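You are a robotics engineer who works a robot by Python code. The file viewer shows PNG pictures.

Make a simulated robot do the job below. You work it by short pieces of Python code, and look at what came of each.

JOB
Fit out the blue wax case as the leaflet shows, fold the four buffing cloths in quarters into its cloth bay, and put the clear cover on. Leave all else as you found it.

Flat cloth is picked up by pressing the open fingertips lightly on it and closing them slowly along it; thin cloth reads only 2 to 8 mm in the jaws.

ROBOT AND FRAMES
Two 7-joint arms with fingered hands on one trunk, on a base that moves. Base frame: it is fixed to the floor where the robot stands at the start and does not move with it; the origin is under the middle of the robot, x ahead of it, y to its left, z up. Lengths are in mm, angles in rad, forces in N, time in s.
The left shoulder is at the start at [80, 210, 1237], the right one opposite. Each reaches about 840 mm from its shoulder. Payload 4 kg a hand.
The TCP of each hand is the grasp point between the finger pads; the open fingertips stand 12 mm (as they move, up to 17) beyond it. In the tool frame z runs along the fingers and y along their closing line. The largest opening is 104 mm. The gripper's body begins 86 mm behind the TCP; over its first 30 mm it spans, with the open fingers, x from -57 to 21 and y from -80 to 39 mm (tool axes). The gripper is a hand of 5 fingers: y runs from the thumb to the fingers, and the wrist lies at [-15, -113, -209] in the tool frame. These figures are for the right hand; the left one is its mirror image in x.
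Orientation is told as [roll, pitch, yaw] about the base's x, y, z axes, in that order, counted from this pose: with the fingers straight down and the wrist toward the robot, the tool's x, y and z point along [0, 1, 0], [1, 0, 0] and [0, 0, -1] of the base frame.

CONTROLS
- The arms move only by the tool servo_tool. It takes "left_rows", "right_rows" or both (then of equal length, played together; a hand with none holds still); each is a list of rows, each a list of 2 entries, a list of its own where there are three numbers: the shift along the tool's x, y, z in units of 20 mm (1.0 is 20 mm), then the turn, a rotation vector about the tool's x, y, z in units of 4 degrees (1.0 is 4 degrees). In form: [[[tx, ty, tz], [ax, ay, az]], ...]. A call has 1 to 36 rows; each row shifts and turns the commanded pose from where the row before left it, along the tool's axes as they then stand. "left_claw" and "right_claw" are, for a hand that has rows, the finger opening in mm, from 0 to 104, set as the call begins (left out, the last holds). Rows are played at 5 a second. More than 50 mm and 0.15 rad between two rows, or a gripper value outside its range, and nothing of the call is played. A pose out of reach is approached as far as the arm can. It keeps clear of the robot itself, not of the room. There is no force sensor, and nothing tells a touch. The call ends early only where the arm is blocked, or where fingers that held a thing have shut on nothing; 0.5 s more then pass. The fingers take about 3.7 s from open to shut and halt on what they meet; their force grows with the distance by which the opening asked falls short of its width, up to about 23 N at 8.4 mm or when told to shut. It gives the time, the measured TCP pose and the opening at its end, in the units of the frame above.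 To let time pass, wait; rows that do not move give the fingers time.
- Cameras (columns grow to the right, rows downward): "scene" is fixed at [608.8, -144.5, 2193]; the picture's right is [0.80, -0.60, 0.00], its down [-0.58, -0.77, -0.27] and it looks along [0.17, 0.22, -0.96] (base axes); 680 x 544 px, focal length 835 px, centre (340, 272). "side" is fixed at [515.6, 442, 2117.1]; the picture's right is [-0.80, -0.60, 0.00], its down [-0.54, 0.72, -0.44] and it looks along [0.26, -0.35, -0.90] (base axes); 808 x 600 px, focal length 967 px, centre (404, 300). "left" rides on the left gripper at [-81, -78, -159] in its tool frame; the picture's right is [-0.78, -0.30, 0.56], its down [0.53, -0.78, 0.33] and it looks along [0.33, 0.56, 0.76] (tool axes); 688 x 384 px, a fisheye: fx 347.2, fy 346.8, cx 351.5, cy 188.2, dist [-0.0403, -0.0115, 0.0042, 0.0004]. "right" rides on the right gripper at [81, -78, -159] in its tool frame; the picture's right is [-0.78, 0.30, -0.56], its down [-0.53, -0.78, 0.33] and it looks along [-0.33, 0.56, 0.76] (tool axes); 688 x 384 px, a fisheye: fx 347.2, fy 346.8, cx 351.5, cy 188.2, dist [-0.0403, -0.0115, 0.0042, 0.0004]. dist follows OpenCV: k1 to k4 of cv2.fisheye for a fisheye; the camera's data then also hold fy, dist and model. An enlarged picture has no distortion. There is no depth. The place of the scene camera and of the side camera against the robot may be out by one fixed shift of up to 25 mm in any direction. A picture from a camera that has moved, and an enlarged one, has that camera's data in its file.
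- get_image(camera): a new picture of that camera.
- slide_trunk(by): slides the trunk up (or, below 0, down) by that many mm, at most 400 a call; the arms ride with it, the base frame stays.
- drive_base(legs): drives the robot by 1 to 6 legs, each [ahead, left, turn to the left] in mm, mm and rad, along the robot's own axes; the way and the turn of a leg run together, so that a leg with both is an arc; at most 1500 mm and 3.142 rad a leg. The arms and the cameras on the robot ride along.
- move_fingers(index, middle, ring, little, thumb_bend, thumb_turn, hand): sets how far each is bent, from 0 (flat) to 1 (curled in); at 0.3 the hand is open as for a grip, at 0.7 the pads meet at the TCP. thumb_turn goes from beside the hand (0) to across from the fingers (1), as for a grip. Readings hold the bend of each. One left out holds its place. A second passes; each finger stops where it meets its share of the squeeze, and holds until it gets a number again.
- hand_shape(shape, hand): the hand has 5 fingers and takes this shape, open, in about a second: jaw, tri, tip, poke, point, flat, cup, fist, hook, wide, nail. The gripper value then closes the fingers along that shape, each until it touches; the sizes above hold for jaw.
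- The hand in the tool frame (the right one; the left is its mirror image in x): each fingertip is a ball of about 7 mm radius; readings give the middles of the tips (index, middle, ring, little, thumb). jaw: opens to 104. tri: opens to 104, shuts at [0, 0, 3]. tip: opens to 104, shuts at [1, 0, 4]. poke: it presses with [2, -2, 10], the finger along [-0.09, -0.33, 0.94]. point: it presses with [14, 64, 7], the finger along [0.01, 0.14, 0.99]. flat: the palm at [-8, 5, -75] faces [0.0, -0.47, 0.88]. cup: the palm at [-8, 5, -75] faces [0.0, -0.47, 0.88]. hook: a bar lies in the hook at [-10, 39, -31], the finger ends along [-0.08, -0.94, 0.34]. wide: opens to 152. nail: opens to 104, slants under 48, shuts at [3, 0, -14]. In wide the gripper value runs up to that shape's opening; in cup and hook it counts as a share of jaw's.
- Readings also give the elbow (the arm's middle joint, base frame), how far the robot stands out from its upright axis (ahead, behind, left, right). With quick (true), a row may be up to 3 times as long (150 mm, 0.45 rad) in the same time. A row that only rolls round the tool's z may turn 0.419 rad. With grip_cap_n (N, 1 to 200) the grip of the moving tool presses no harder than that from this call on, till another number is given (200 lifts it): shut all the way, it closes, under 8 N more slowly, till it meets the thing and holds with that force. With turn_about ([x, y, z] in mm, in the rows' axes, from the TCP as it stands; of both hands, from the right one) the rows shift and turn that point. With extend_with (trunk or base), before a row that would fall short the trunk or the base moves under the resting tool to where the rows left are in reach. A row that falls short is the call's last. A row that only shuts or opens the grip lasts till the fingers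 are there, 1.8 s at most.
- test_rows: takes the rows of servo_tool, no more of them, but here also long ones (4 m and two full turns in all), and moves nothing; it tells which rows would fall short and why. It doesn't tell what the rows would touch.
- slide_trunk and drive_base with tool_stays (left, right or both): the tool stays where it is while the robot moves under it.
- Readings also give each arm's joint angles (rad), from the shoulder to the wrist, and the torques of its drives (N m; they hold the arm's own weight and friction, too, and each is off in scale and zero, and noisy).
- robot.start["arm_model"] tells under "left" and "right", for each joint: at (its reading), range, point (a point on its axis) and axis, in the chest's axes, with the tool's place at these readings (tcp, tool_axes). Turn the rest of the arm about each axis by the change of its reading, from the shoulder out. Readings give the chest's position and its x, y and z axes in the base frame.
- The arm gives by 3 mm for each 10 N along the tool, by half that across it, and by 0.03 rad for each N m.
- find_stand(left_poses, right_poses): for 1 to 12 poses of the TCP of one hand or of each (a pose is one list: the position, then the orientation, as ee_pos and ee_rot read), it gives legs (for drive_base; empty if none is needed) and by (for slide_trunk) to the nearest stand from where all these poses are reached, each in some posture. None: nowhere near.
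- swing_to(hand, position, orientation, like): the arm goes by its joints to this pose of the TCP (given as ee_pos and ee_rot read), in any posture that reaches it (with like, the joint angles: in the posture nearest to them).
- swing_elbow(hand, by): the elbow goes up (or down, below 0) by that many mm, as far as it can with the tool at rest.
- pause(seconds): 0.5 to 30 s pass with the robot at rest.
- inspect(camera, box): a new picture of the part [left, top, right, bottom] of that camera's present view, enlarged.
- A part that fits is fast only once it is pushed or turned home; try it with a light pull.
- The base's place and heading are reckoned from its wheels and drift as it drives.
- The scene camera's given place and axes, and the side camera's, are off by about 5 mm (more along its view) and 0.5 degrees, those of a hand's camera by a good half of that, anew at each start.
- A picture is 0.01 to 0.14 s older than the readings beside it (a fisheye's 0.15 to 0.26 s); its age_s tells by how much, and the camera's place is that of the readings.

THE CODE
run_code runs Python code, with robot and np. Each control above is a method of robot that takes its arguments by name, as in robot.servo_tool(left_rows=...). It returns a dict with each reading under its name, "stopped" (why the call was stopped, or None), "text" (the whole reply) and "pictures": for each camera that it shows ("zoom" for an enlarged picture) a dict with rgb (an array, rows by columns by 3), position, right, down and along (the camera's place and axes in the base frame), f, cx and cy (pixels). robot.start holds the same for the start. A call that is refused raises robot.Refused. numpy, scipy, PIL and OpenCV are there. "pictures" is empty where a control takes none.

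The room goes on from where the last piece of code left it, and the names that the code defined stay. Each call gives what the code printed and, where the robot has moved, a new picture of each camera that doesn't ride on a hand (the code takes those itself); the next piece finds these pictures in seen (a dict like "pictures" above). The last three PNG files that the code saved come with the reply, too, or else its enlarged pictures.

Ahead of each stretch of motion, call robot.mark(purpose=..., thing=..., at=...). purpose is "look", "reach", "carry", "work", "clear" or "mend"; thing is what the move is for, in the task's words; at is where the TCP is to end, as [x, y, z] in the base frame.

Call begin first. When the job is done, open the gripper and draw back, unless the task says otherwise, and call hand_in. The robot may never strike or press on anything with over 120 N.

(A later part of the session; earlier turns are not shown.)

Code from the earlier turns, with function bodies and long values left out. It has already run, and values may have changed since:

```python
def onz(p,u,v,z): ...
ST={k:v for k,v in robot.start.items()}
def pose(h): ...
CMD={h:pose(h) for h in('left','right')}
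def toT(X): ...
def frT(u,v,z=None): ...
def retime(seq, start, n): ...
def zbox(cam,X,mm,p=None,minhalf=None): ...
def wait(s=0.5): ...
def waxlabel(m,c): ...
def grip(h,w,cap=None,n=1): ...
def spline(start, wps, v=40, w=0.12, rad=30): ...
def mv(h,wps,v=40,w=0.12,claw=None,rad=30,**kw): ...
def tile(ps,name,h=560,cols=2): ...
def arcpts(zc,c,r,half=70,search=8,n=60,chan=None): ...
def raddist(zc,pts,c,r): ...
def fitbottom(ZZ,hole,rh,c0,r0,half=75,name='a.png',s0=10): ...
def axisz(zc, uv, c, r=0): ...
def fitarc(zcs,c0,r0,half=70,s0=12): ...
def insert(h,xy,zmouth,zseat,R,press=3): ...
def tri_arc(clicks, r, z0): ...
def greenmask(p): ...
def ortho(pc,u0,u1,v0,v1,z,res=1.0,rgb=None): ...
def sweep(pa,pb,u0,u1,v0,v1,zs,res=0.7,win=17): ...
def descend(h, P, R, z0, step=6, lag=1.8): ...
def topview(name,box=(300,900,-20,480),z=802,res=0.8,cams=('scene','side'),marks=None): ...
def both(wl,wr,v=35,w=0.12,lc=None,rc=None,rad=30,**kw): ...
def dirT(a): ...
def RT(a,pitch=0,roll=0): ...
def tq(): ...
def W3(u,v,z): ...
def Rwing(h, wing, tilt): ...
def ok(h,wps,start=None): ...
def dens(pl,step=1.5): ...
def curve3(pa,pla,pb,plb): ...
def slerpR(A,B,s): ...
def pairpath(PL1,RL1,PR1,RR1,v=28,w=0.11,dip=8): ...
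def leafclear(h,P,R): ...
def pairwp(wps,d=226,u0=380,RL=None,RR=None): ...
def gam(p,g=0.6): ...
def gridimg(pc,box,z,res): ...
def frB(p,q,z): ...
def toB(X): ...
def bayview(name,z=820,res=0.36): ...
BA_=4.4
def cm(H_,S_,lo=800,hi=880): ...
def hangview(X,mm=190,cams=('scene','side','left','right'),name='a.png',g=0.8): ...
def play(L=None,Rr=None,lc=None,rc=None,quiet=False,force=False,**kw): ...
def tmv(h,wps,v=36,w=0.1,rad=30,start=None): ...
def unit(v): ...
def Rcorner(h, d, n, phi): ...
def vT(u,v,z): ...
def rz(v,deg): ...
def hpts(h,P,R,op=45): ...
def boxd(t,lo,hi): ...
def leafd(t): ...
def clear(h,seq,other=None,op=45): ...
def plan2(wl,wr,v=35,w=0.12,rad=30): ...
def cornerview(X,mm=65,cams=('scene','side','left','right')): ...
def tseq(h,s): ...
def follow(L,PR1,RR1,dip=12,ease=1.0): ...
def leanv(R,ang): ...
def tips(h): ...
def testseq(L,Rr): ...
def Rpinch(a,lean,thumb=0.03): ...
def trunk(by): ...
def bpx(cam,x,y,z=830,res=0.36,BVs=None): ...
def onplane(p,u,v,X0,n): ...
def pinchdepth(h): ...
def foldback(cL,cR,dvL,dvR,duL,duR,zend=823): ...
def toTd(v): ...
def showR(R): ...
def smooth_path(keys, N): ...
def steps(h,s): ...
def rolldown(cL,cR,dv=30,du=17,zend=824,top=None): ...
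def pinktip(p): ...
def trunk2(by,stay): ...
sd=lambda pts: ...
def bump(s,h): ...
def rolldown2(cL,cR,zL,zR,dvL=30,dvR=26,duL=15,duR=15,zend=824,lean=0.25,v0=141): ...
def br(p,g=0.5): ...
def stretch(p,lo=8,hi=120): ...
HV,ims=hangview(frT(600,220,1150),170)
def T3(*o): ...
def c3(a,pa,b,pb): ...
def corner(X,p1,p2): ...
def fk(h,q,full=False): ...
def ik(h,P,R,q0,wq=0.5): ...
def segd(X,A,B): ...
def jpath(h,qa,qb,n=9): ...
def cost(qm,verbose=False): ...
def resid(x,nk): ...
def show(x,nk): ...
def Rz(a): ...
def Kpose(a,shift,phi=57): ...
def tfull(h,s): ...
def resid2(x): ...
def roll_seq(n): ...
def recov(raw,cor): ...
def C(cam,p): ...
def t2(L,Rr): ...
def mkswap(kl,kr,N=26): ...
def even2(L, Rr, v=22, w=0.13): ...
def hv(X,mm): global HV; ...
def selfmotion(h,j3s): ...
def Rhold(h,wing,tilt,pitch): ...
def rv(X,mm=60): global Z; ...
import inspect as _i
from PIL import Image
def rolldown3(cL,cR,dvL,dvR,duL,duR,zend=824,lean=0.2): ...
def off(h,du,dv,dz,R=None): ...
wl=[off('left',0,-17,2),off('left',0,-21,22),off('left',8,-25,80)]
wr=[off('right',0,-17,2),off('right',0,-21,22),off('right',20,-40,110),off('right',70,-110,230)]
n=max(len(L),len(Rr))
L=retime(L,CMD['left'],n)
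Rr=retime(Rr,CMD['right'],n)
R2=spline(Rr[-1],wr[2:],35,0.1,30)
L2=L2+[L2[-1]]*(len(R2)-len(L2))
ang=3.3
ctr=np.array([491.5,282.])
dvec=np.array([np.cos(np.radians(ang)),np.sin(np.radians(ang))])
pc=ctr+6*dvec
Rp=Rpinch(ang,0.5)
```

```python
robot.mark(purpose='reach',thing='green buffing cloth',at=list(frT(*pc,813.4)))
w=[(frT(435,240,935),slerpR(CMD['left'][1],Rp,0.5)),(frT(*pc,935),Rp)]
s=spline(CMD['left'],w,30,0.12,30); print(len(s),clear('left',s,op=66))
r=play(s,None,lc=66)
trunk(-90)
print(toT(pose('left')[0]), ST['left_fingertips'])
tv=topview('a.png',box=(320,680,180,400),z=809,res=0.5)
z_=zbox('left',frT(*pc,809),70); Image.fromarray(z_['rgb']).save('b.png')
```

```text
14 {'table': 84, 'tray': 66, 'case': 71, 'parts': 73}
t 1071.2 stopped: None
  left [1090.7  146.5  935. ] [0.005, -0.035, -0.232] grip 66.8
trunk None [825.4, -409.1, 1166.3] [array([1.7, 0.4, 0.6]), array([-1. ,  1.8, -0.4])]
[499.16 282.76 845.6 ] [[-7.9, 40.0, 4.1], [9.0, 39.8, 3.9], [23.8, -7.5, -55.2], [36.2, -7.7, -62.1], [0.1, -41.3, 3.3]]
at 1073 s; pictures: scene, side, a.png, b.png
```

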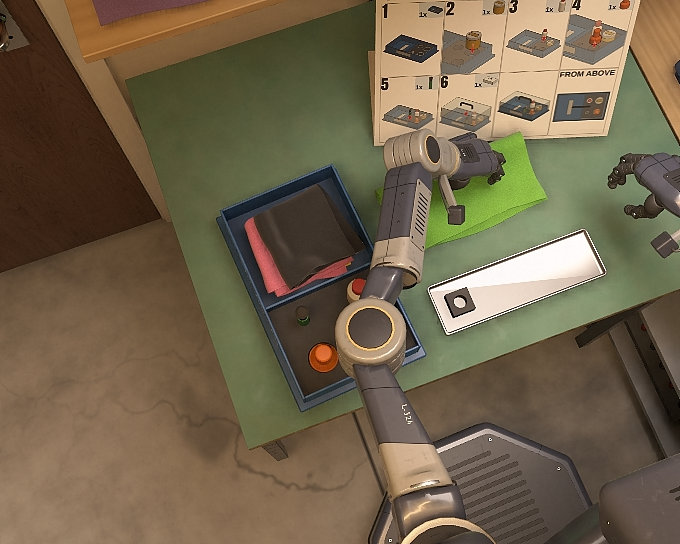

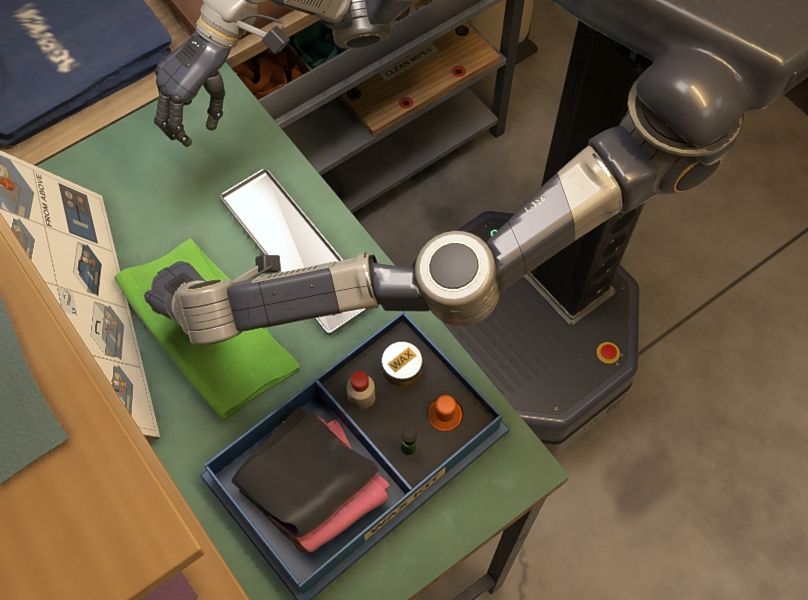

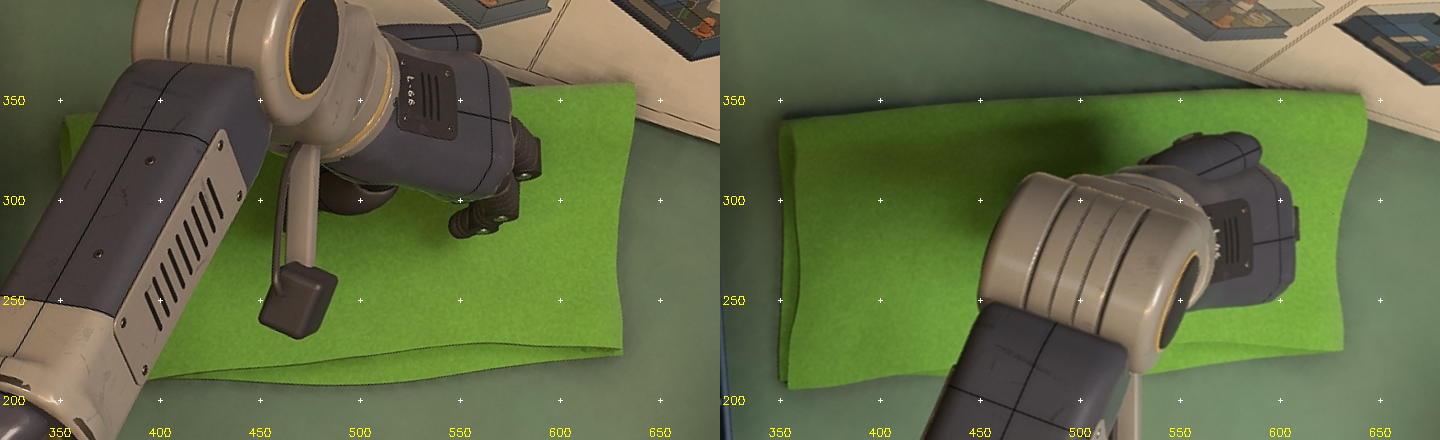

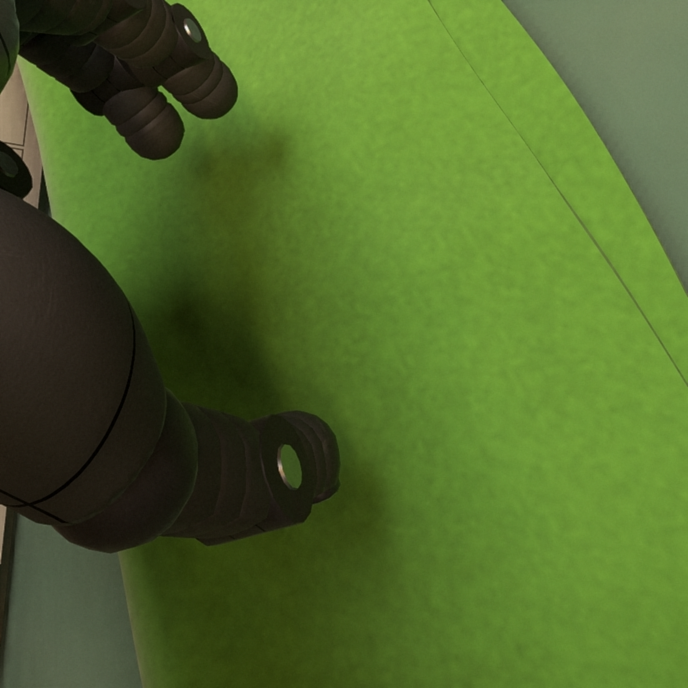

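```python
s=[(frT(pc[0]-0.5,pc[1],z),Rp) for z in (836,826,819,815,813.4)]
r=play(s,None)
print(toT(pose('left')[0]), ST['left_fingertips'])
robot.mark(purpose='work',thing='green buffing cloth',at=list(frT(*pc,813.4)))
r=grip('left',30,23); r=grip('left',0,18)
print(toT(pose('left')[0]))
tv=topview('a.png',box=(320,680,180,400),z=809,res=0.5)
z_=zbox('left',frT(*pc,815),70); Image.fromarray(z_['rgb']).save('b.png')
```

```text
t 1074.0 stopped: None
  left [1090.5  146.8  816.1] [0.007, -0.032, -0.229] grip 66.6
[498.63 283.12 816.1 ] [[-7.9, 40.0, 4.1], [9.0, 39.8, 3.9], [23.8, -7.5, -55.2], [36.2, -7.7, -62.1], [0.1, -41.3, 3.3]]
t 1075.3 None grip 20.7 [[-7.5, 11.9, 1.8], [8.5, 10.2, 1.3], [24.9, -6.9, -61.0], [35.5, -6.7, -67.5], [-2.3, -8.1, -1.0]]
t 1076.0 None grip 10.8 [[-7.9, 8.2, 3.1], [10.8, 6.8, 1.8], [23.9, -6.1, -64.3], [36.9, -6.2, -70.5], [-1.1, -9.2, 1.6]]
[499.73 282.93 814.7 ]
at 1076 s; pictures: scene, side, a.png, b.png
```

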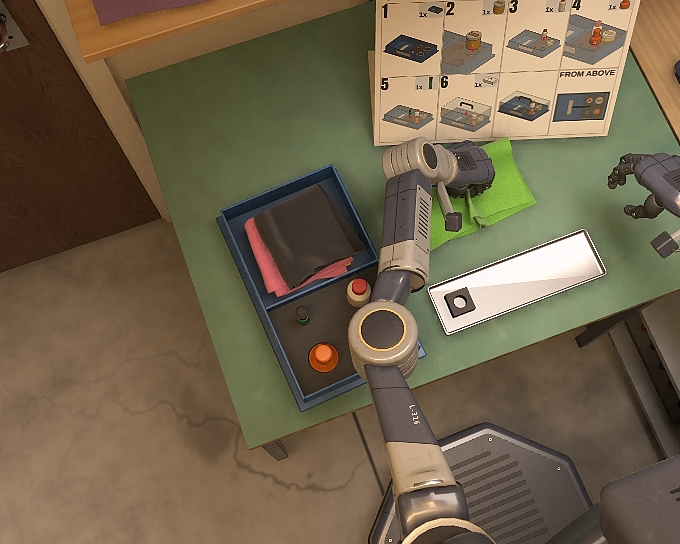

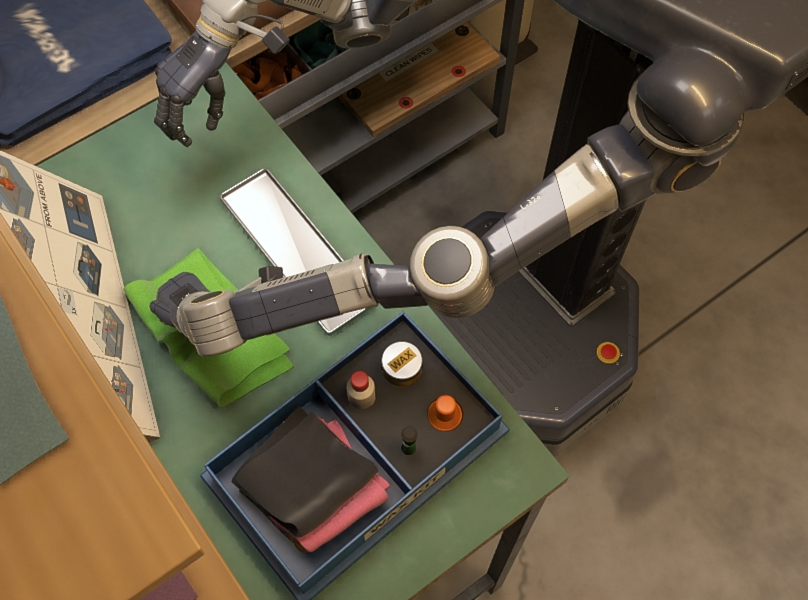

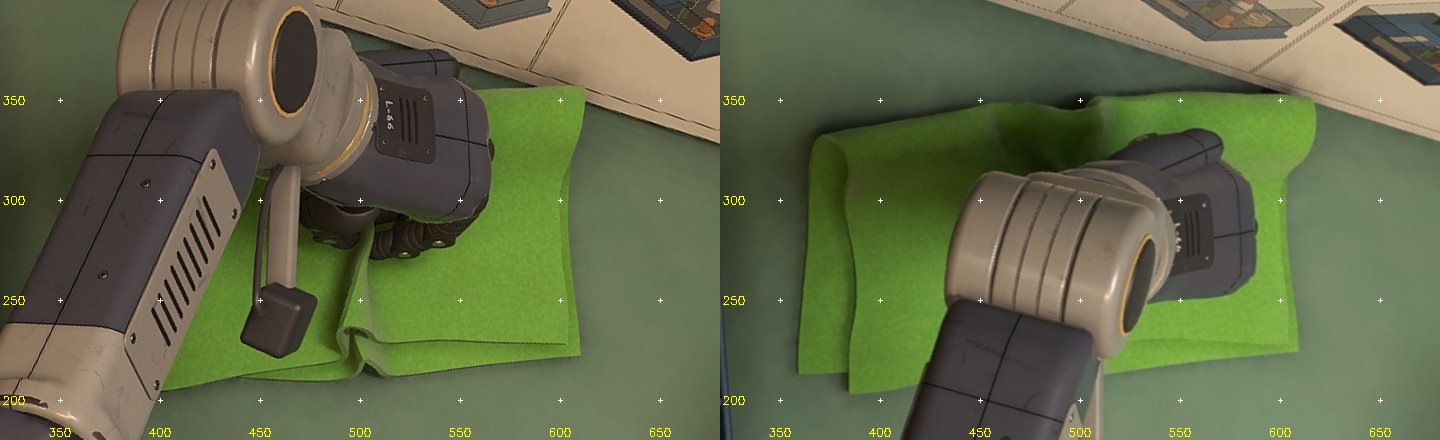

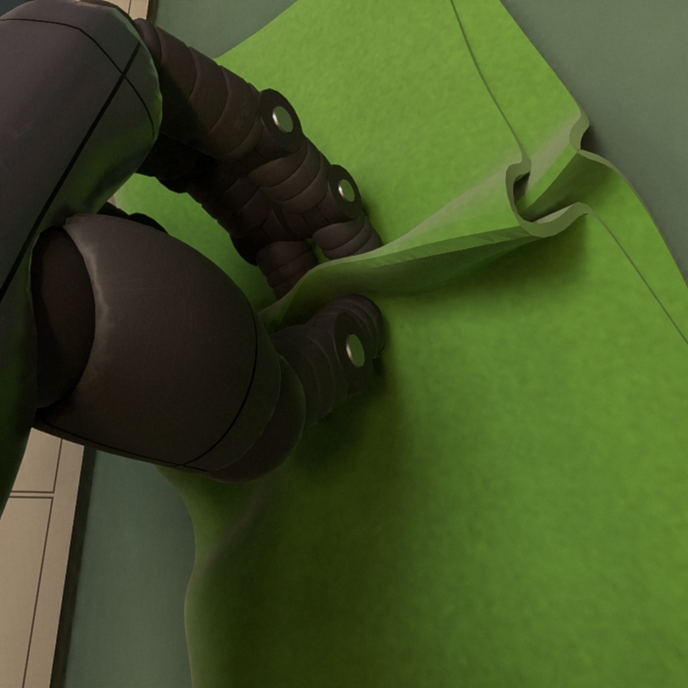

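```python
robot.mark(purpose='carry',thing='green buffing cloth',at=list(frT(*pc,985)))
s=[(frT(pc[0]-0.5,pc[1],z),Rp) for z in (818,825,833,842,850)]
r=play(s,None)
print(ST['left_fingertips'])
hv(frT(*pc,825),130)
```

```text
t 1077.4 stopped: None
  left [1090.1  146.4  850. ] [0.007, -0.031, -0.23] grip 5.8
[[-8.5, 7.6, 3.4], [7.6, 5.9, 1.7], [24.6, -3.5, -65.4], [36.9, -6.2, -70.5], [-1.1, -10.1, 0.2]]
at 1077 s; pictures: scene, side, a.png, b.png
```

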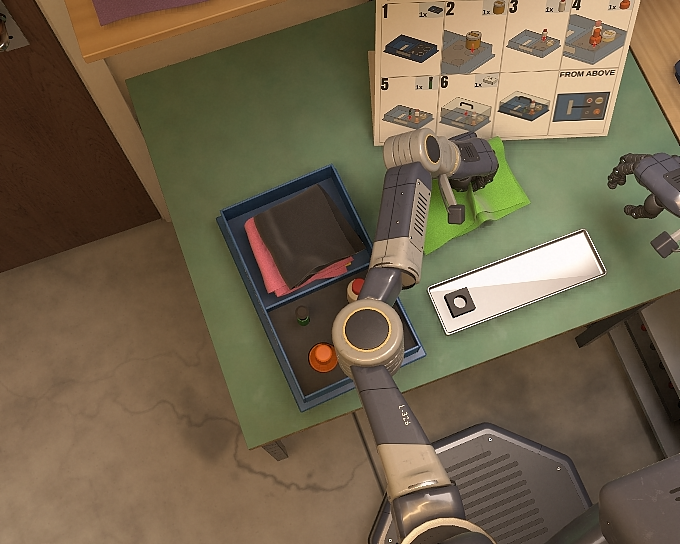

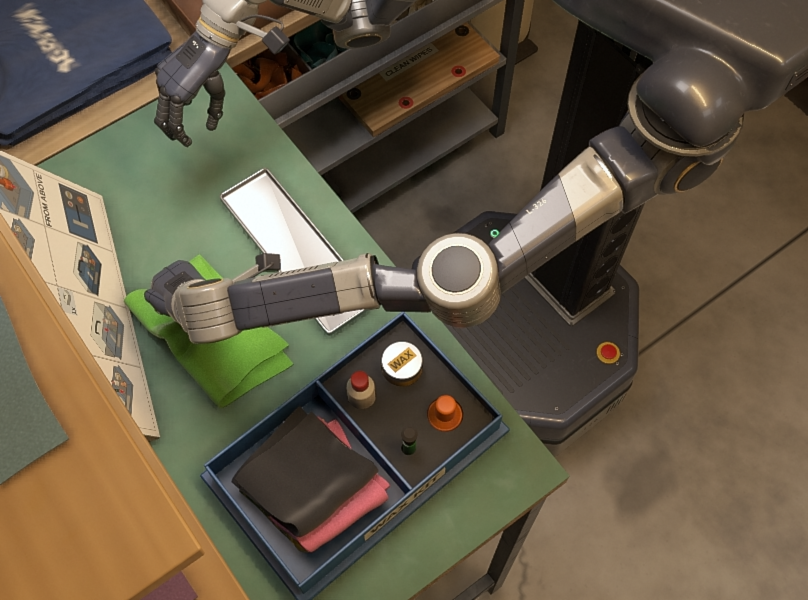

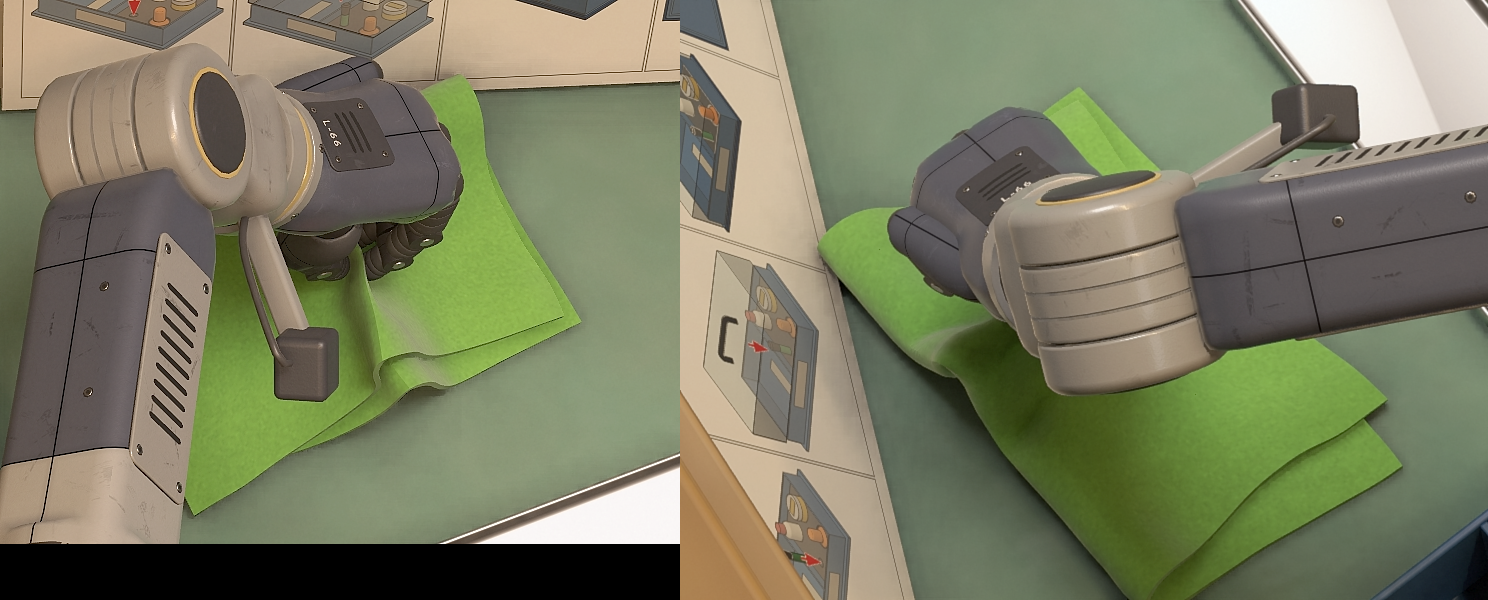

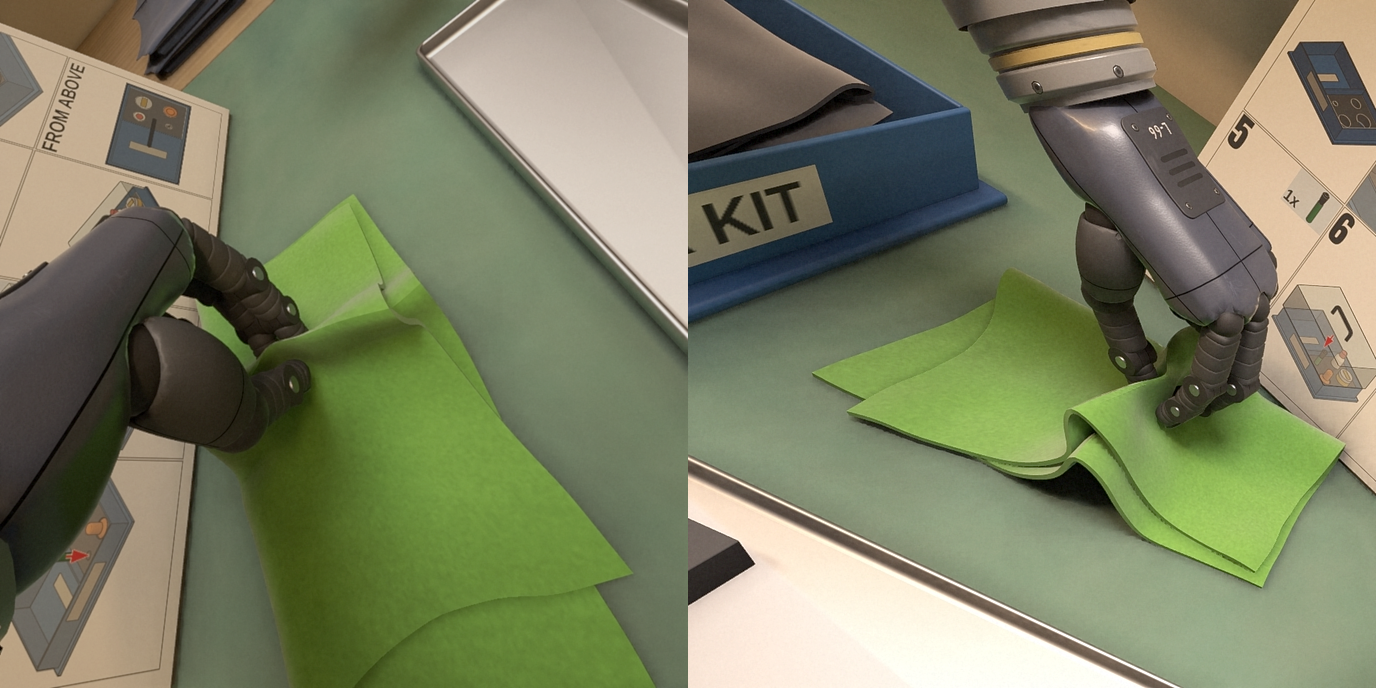

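```python
w=[(frT(pc[0]-3,pc[1]-2,900),Rp),(frT(pc[0]-15,pc[1]-4,985),Rp)]
s=spline(CMD['left'],w,14,0.1,20); print(len(s))
r=play(s,None)
print(ST['left_fingertips'])
hv(frT(pc[0]-15,pc[1]-4,910),130)
```

```text
11
t 1080.0 stopped: None
  left [1074.8  147.4  985.5] [0.007, -0.033, -0.23] grip 5.8
[[-8.5, 7.6, 3.4], [7.6, 5.9, 1.7], [24.6, -3.5, -65.4], [36.9, -6.2, -70.5], [-1.1, -10.1, 0.2]]
at 1080 s; pictures: scene, side, a.png, b.png
```

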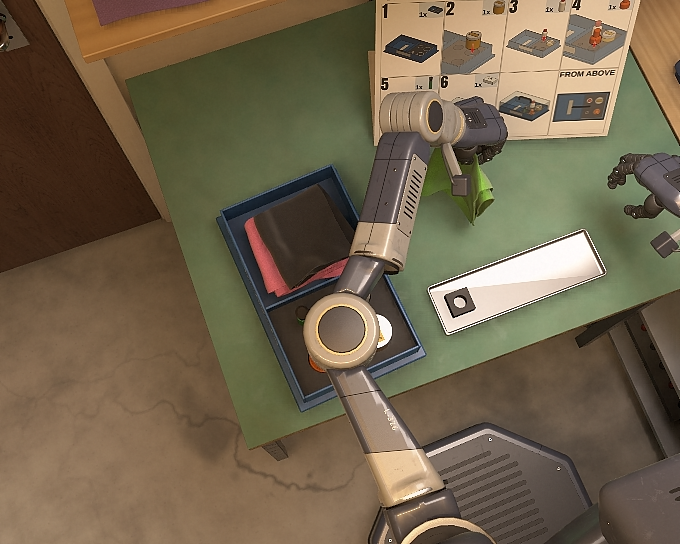

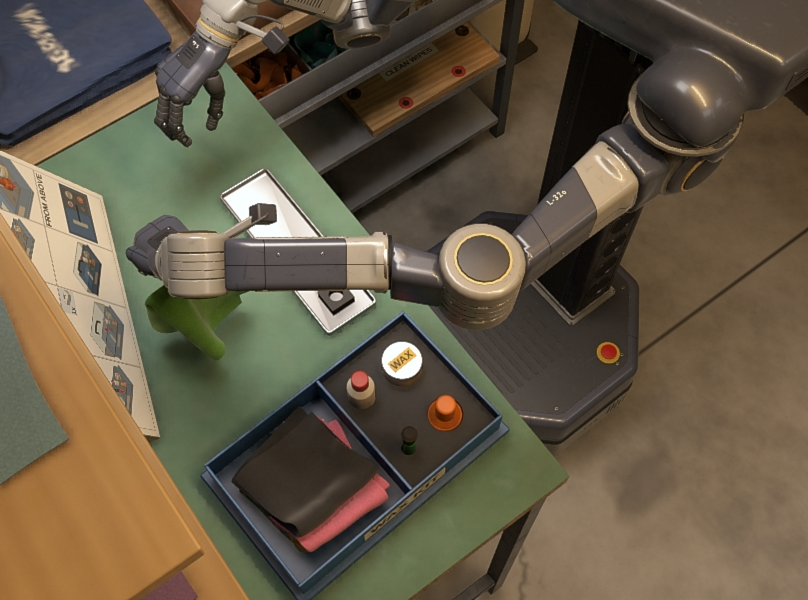

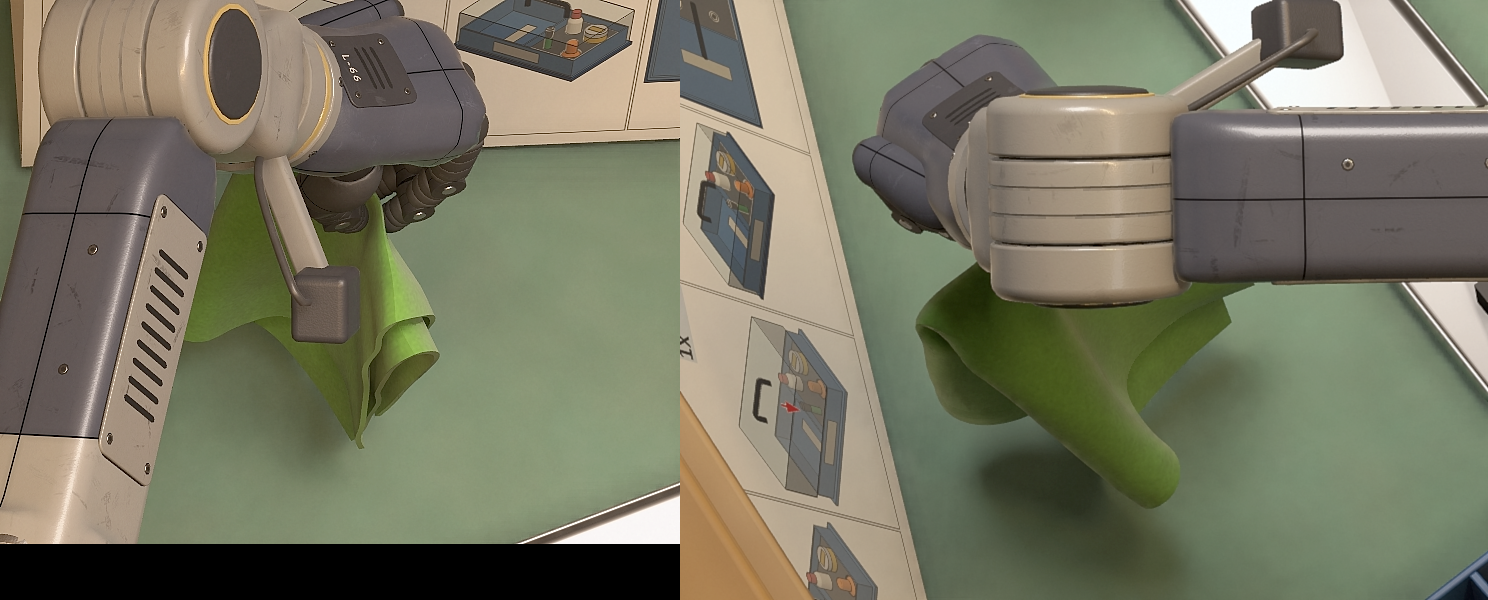

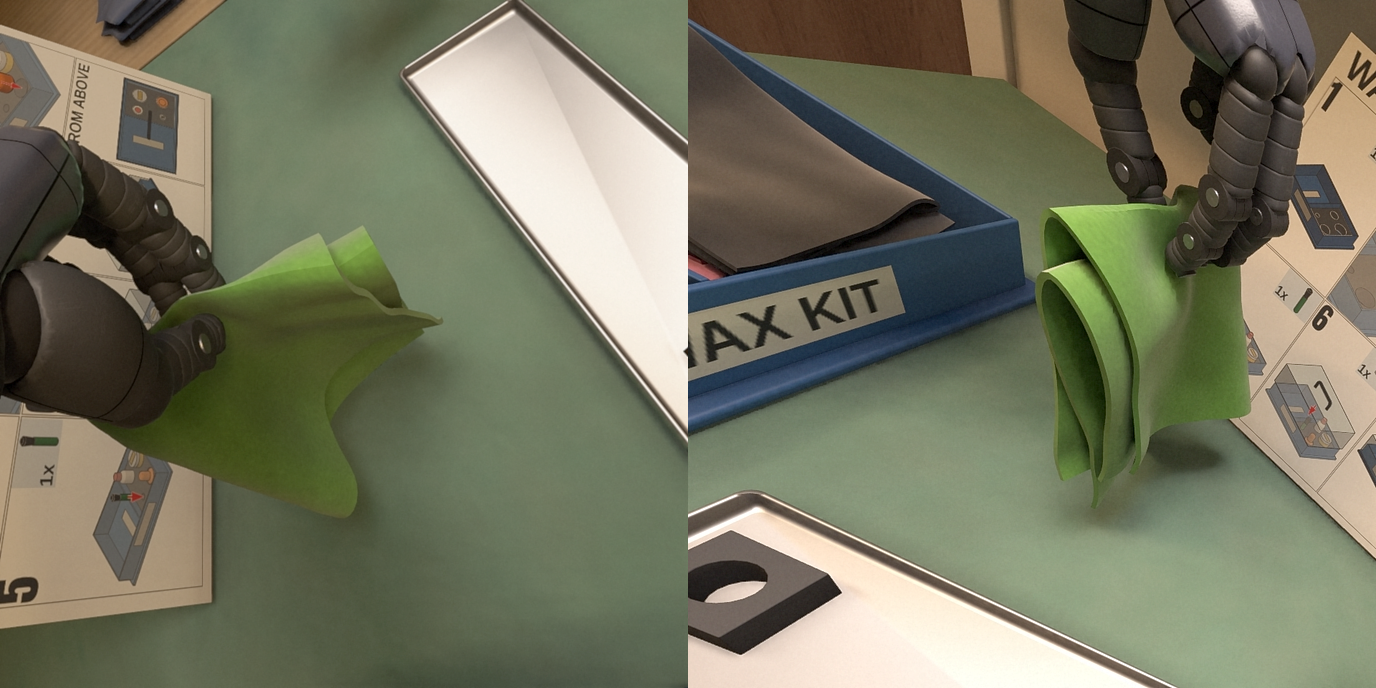

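```python
print(toT(pose('left')[0]))
print('flare tip'); T3((HV['left'],347,516),(HV['side'],478,505))
print('free corner outer thumb'); T3((HV['left'],438,318),(HV['scene'],351,440))
print('free corner longest'); T3((HV['left'],442,322),(HV['scene'],361,448),(HV['right'],408,508))
print('outer finger corner'); T3((HV['scene'],377,416),(HV['right'],442,473))
pl=[(420,325),(380,335),(345,362),(328,395),(332,425),(346,455),(357,490),(350,513)]
sd=[(575,285),(520,300),(475,330),(452,360),(447,392),(465,425),(490,452),(499,478),(490,500),(470,508)]
for X,e in curve3(HV['left'],pl,HV['side'],sd): print(X.round(0),round(e,1))
print('finger half far corner'); 
for z in (830,845,860,880): print(z,toT(onz(HV['side'],300,424,z)).round(0),toT(onz(HV['right'],560,415,z)).round(0))
z1=zbox('side',frT(470,290,880),90); z2=zbox('right',frT(470,280,900),110)
Image.fromarray(gam(z1['rgb'],0.6) if True else z1['rgb']).save('a.png'); Image.fromarray(z2['rgb']).save('b.png')
```

```text
[483.41 279.22 985.5 ]
flare tip
[407.9 297.1 856.3] [1.8 1.8]
free corner outer thumb
[469.2 209.3 874.9] [5.2 5.2]
free corner longest
[482.8 215.5 831.1] [4.9 3.6 5.6]
outer finger corner
[490.9 229.4 856.3] [8.8 8.8]
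[481. 220. 853.] 0.1
[526. 268. 697.] 0.1
[485. 274. 823.] 0.0
[463. 280. 863.] 0.1
[447. 283. 864.] 0.1
[422. 247. 973.] 0.1
[416. 284. 862.] 0.1
[408. 286. 879.] 0.0
finger half far corner
830 [502. 340. 830.] [498. 383. 830.]
845 [494. 340. 845.] [505. 365. 845.]
860 [486. 341. 860.] [512. 346. 860.]
880 [475. 342. 880.] [521. 322. 880.]
Traceback (most recent call last):
  File "code430", line 12, in <module>
    Image.fromarray(gam(z1['rgb'],0.6) if True else z1['rgb']).save('a.png'); Image.fromarray(z2['rgb']).save('b.png')
                    ~~~^^^^^^^^^^^^^^^
  File "code92", line 3, in gam
    def gam(p,g=0.6): return (255*(p['rgb']/255.)**g).astype(np.uint8)
                                   ~^^^^^^^
IndexError: only integers, slices (`:`), ellipsis (`...`), numpy.newaxis (`None`) and integer or boolean arrays are valid indices
at 1081 s; pictures: 3386_zoom.png, 3388_zoom.png
```

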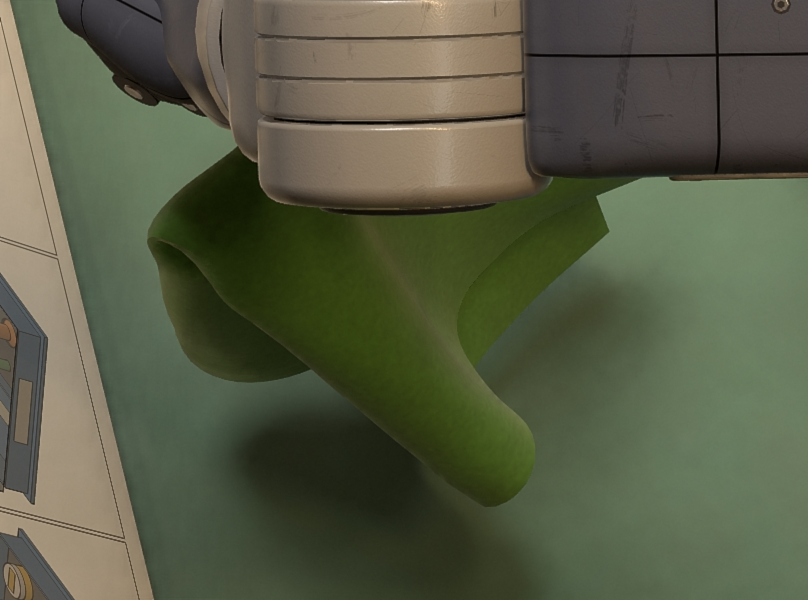

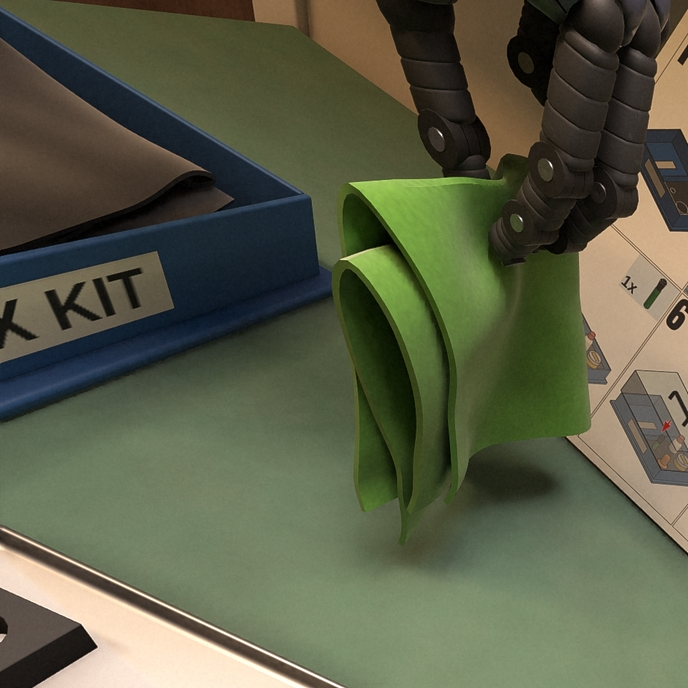

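```python
q0=-1
print(toB(CMD['left'][0]))
w=[(frB(225,q0+24,972),RT(BA_-8,-0.03)),(frB(180,q0+26,964),RT(BA_-10,-0.05)),(frB(140,q0+14,958),RT(BA_-7,-0.10)),(frB(100,q0+3,951),RT(BA_-2,-0.15))]
s=spline(CMD['left'],w,14,0.06,15); print(len(s),tseq('left',s),clear('left',s,op=6))
w2=w+[(frB(40,q0,930),RT(BA_,-0.2)),(frB(-28,q0,911),RT(BA_,-0.2)),(frB(-52,q0,893),RT(BA_,-0.17)),(frB(-58,q0,876),RT(BA_-2,-0.15))]
s2=spline(CMD['left'],w2,18,0.08,15); print(len(s2),tseq('left',s2),clear('left',s2,op=6))
```

```text
[285.6  -35.67 985.  ]
17 row 6, 7 (row 6: joint 4 at its end (1 is at the shoulder); short by 15.0 mm and 0.017 rad; another posture of the arm rea {'case': 76, 'parts': 102, 'shelf': 82}
23 row 4, 5 (row 4: joint 4 at its end (1 is at the shoulder); short by 5.0 mm and 0.0 rad; another posture of the arm reache {'table': 60, 'case': 1, 'parts': 83, 'shelf': 83}
at 1081 s; pictures: scene, side
```

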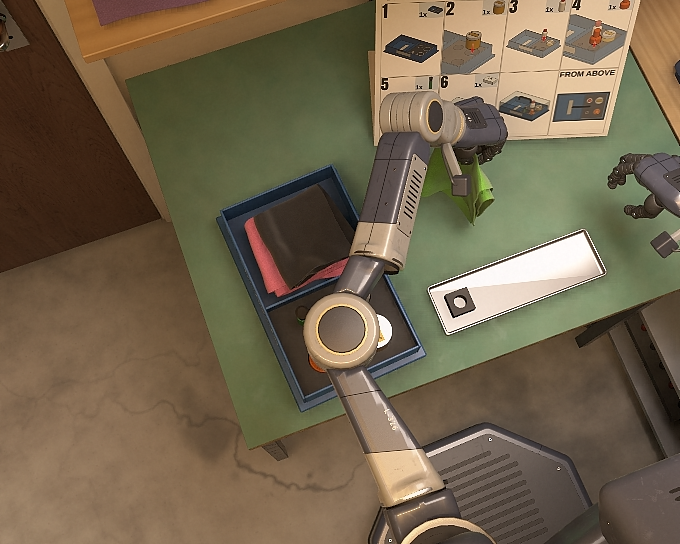

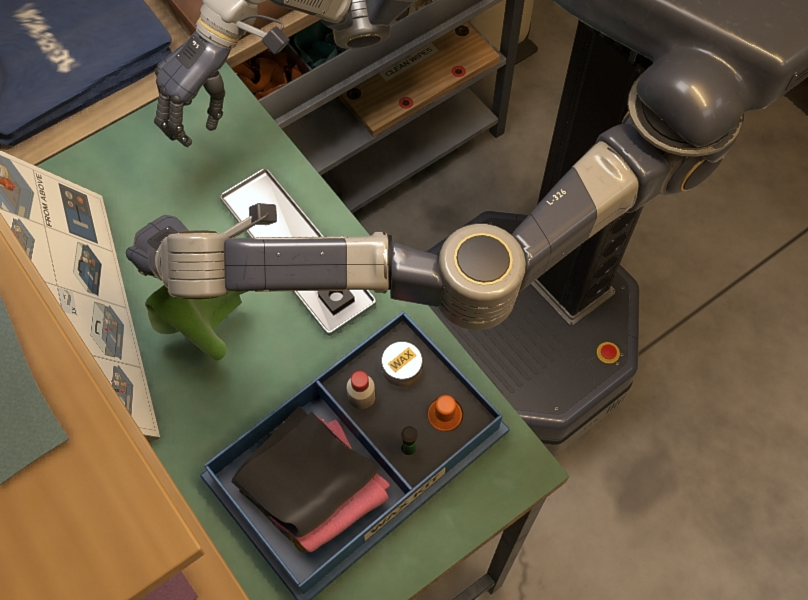

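```python
for dq,dy,ln in ((24,-10,0.12),(18,-8,0.10),(15,-5,0.08),(10,-4,0.05)):
    w=[(frB(228,q0+dq-4,972),leanv(RT(BA_+dy*0.8,-0.03),ln)),(frB(180,q0+dq,964),leanv(RT(BA_+dy,-0.05),ln)),(frB(140,q0+dq*0.55,958),leanv(RT(BA_+dy*0.7,-0.10),ln*0.8)),(frB(100,q0+dq*0.1,951),leanv(RT(BA_+dy*0.2,-0.15),ln*0.4))]
    s=spline(CMD['left'],w,14,0.06,15); print(dq,dy,ln,len(s),tseq('left',s),clear('left',s,op=6))
    w2=w+[(frB(40,q0,930),RT(BA_,-0.2)),(frB(-28,q0,911),RT(BA_,-0.2)),(frB(-52,q0,893),RT(BA_,-0.17)),(frB(-58,q0,876),RT(BA_-2,-0.15))]
    s2=spline(CMD['left'],w2,18,0.08,15); print('   ',len(s2),tseq('left',s2))
```

```text
24 -10 0.12 17 ok {'case': 76, 'parts': 101, 'shelf': 96}
    23 ok
18 -8 0.1 16 ok {'case': 76, 'parts': 101, 'shelf': 100}
    23 ok
15 -5 0.08 16 ok {'case': 76, 'parts': 101, 'shelf': 102}
    23 ok
10 -4 0.05 16 ok {'case': 76, 'parts': 100, 'shelf': 102}
    23 ok
at 1081 s; pictures: scene, side
```

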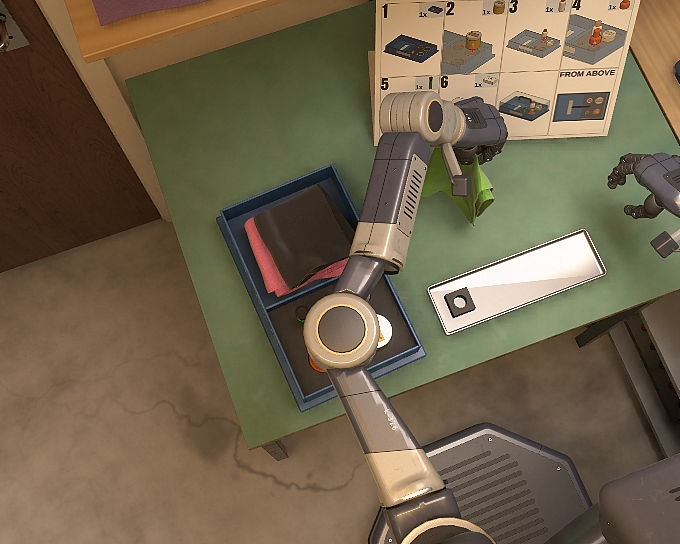

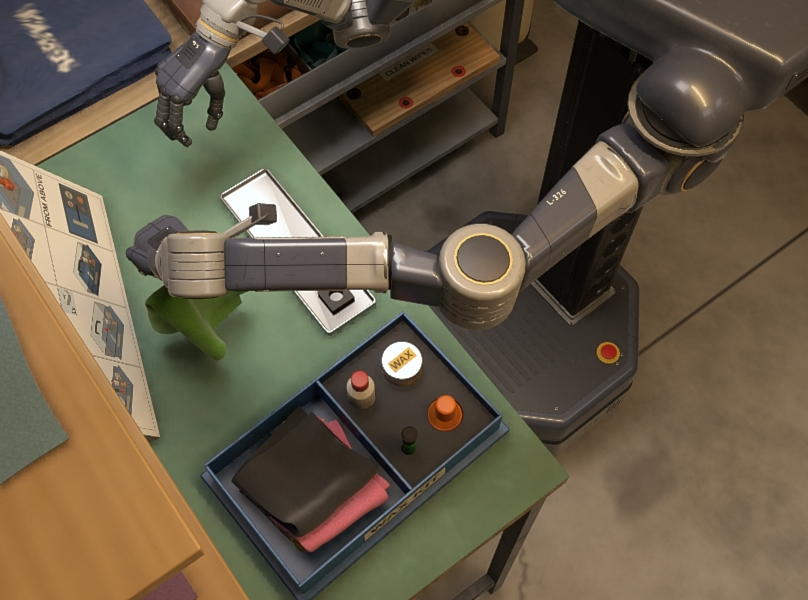

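```python
dq,dy,ln=22,-10,0.12
w=[(frB(228,q0+dq-4,972),leanv(RT(BA_+dy*0.8,-0.03),ln)),(frB(180,q0+dq,964),leanv(RT(BA_+dy,-0.05),ln)),(frB(140,q0+dq*0.55,958),leanv(RT(BA_+dy*0.7,-0.10),ln*0.8)),(frB(100,q0+dq*0.1,951),leanv(RT(BA_+dy*0.2,-0.15),ln*0.4))]
s=spline(CMD['left'],w,14,0.06,15)
robot.mark(purpose='carry',thing='green buffing cloth',at=list(frB(-58,q0,876)))
r=play(s,None)
print(ST['left_fingertips'])
hv(frB(110,0,890),130)
```

```text
t 1084.7 stopped: None
  left [900.5 222.2 951. ] [0.049, -0.157, -0.253] grip 4.1
[[-8.8, 7.2, 4.3], [10.4, 5.1, 3.0], [24.6, -3.5, -65.4], [36.9, -6.2, -70.5], [-1.2, -8.7, 1.4]]
at 1085 s; pictures: scene, side, a.png, b.png
```

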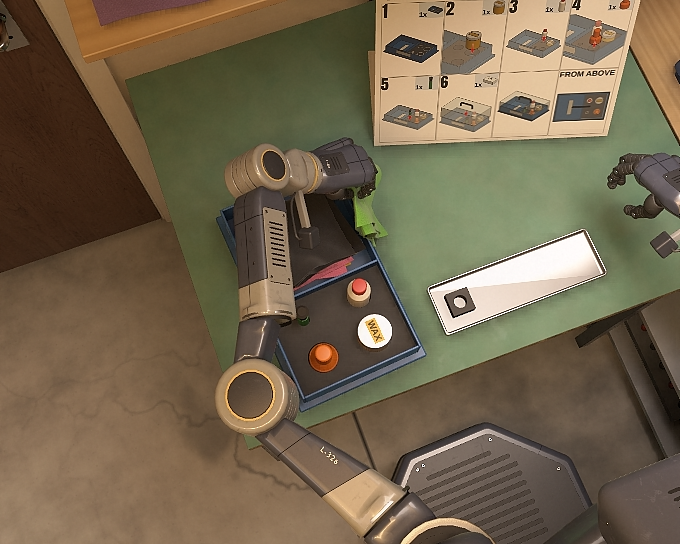

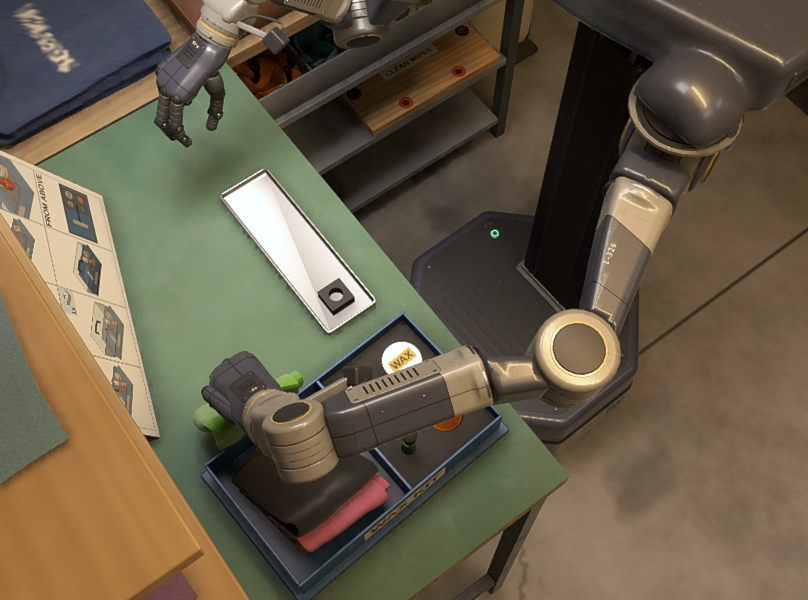

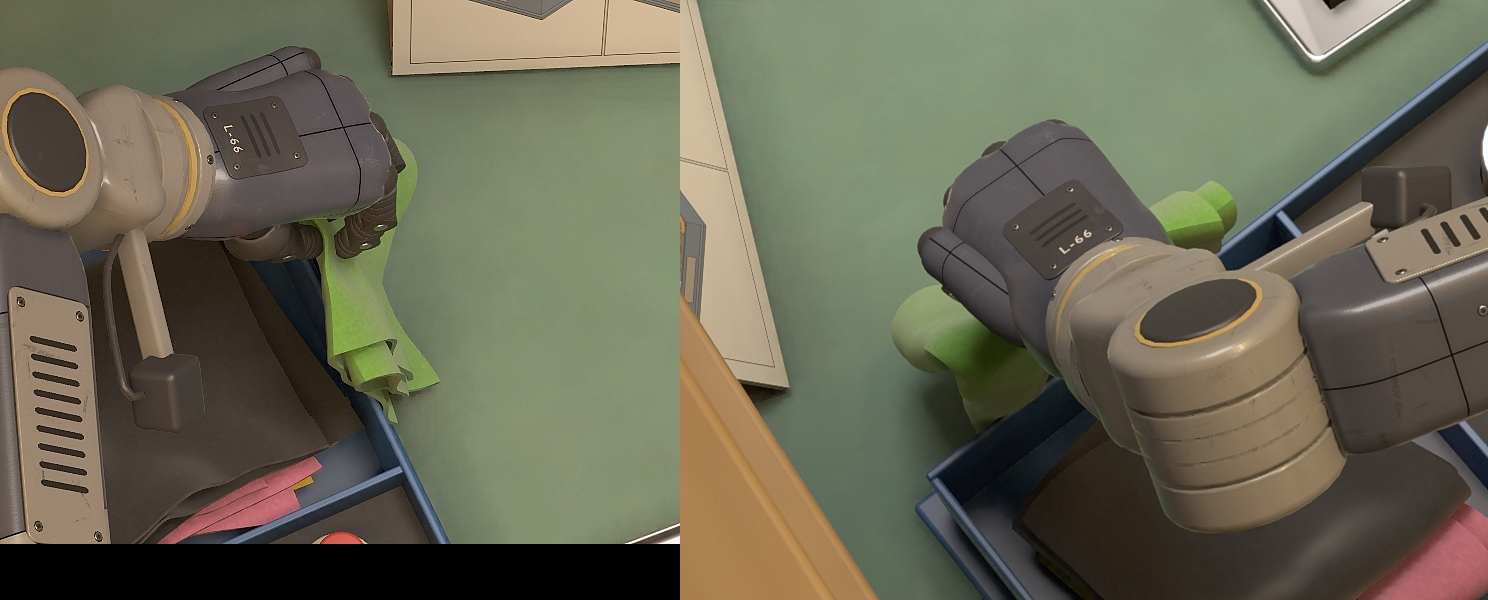

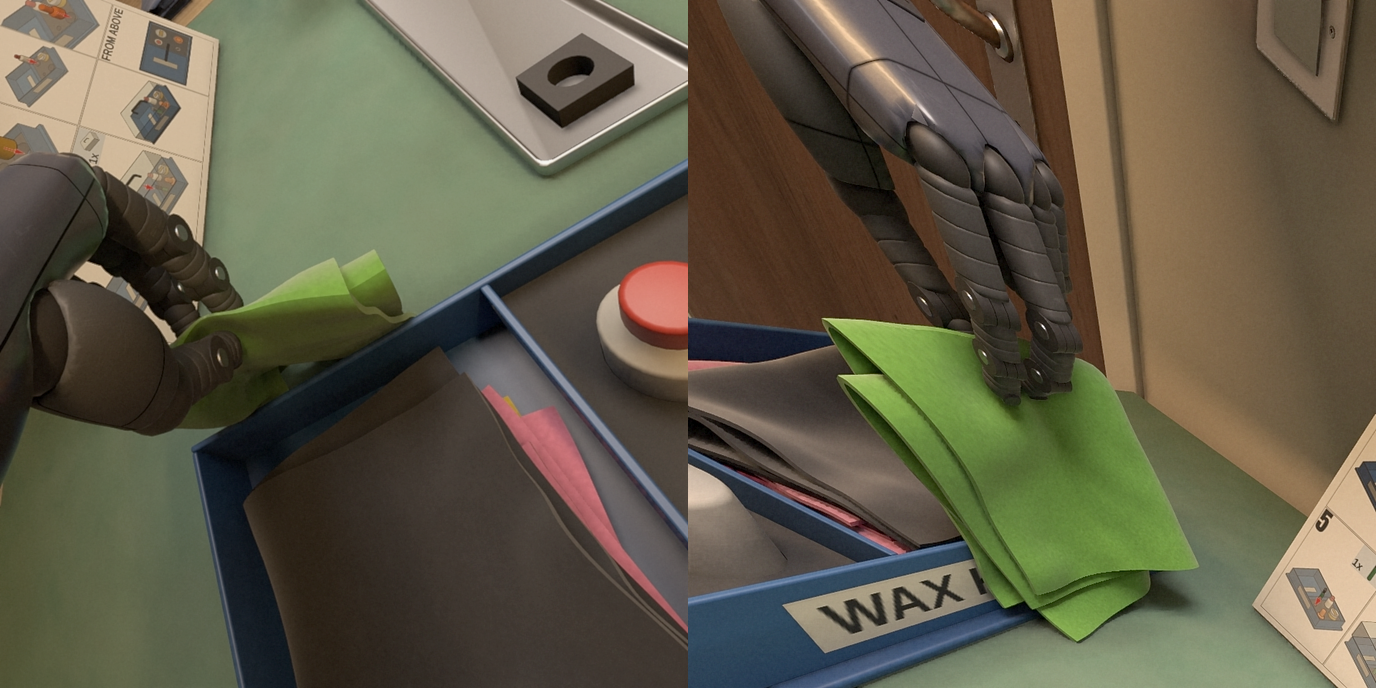

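```python
X=frB(108,30,865)
zl=zbox('left',X,65); zs=zbox('side',frB(108,55,880),60); zr=zbox('right',frB(115,10,860),85)
ZL,ZS,ZR=C('left',zl),C('side',zs),C('right',zr)
Image.fromarray(gam(zl,0.6)).save('a.png'); Image.fromarray(gam(zs,0.6)).save('b.png'); Image.fromarray(gam(zr,0.7)).save('c.png')
```

```text
at 1085 s; pictures: a.png, b.png, c.png
```

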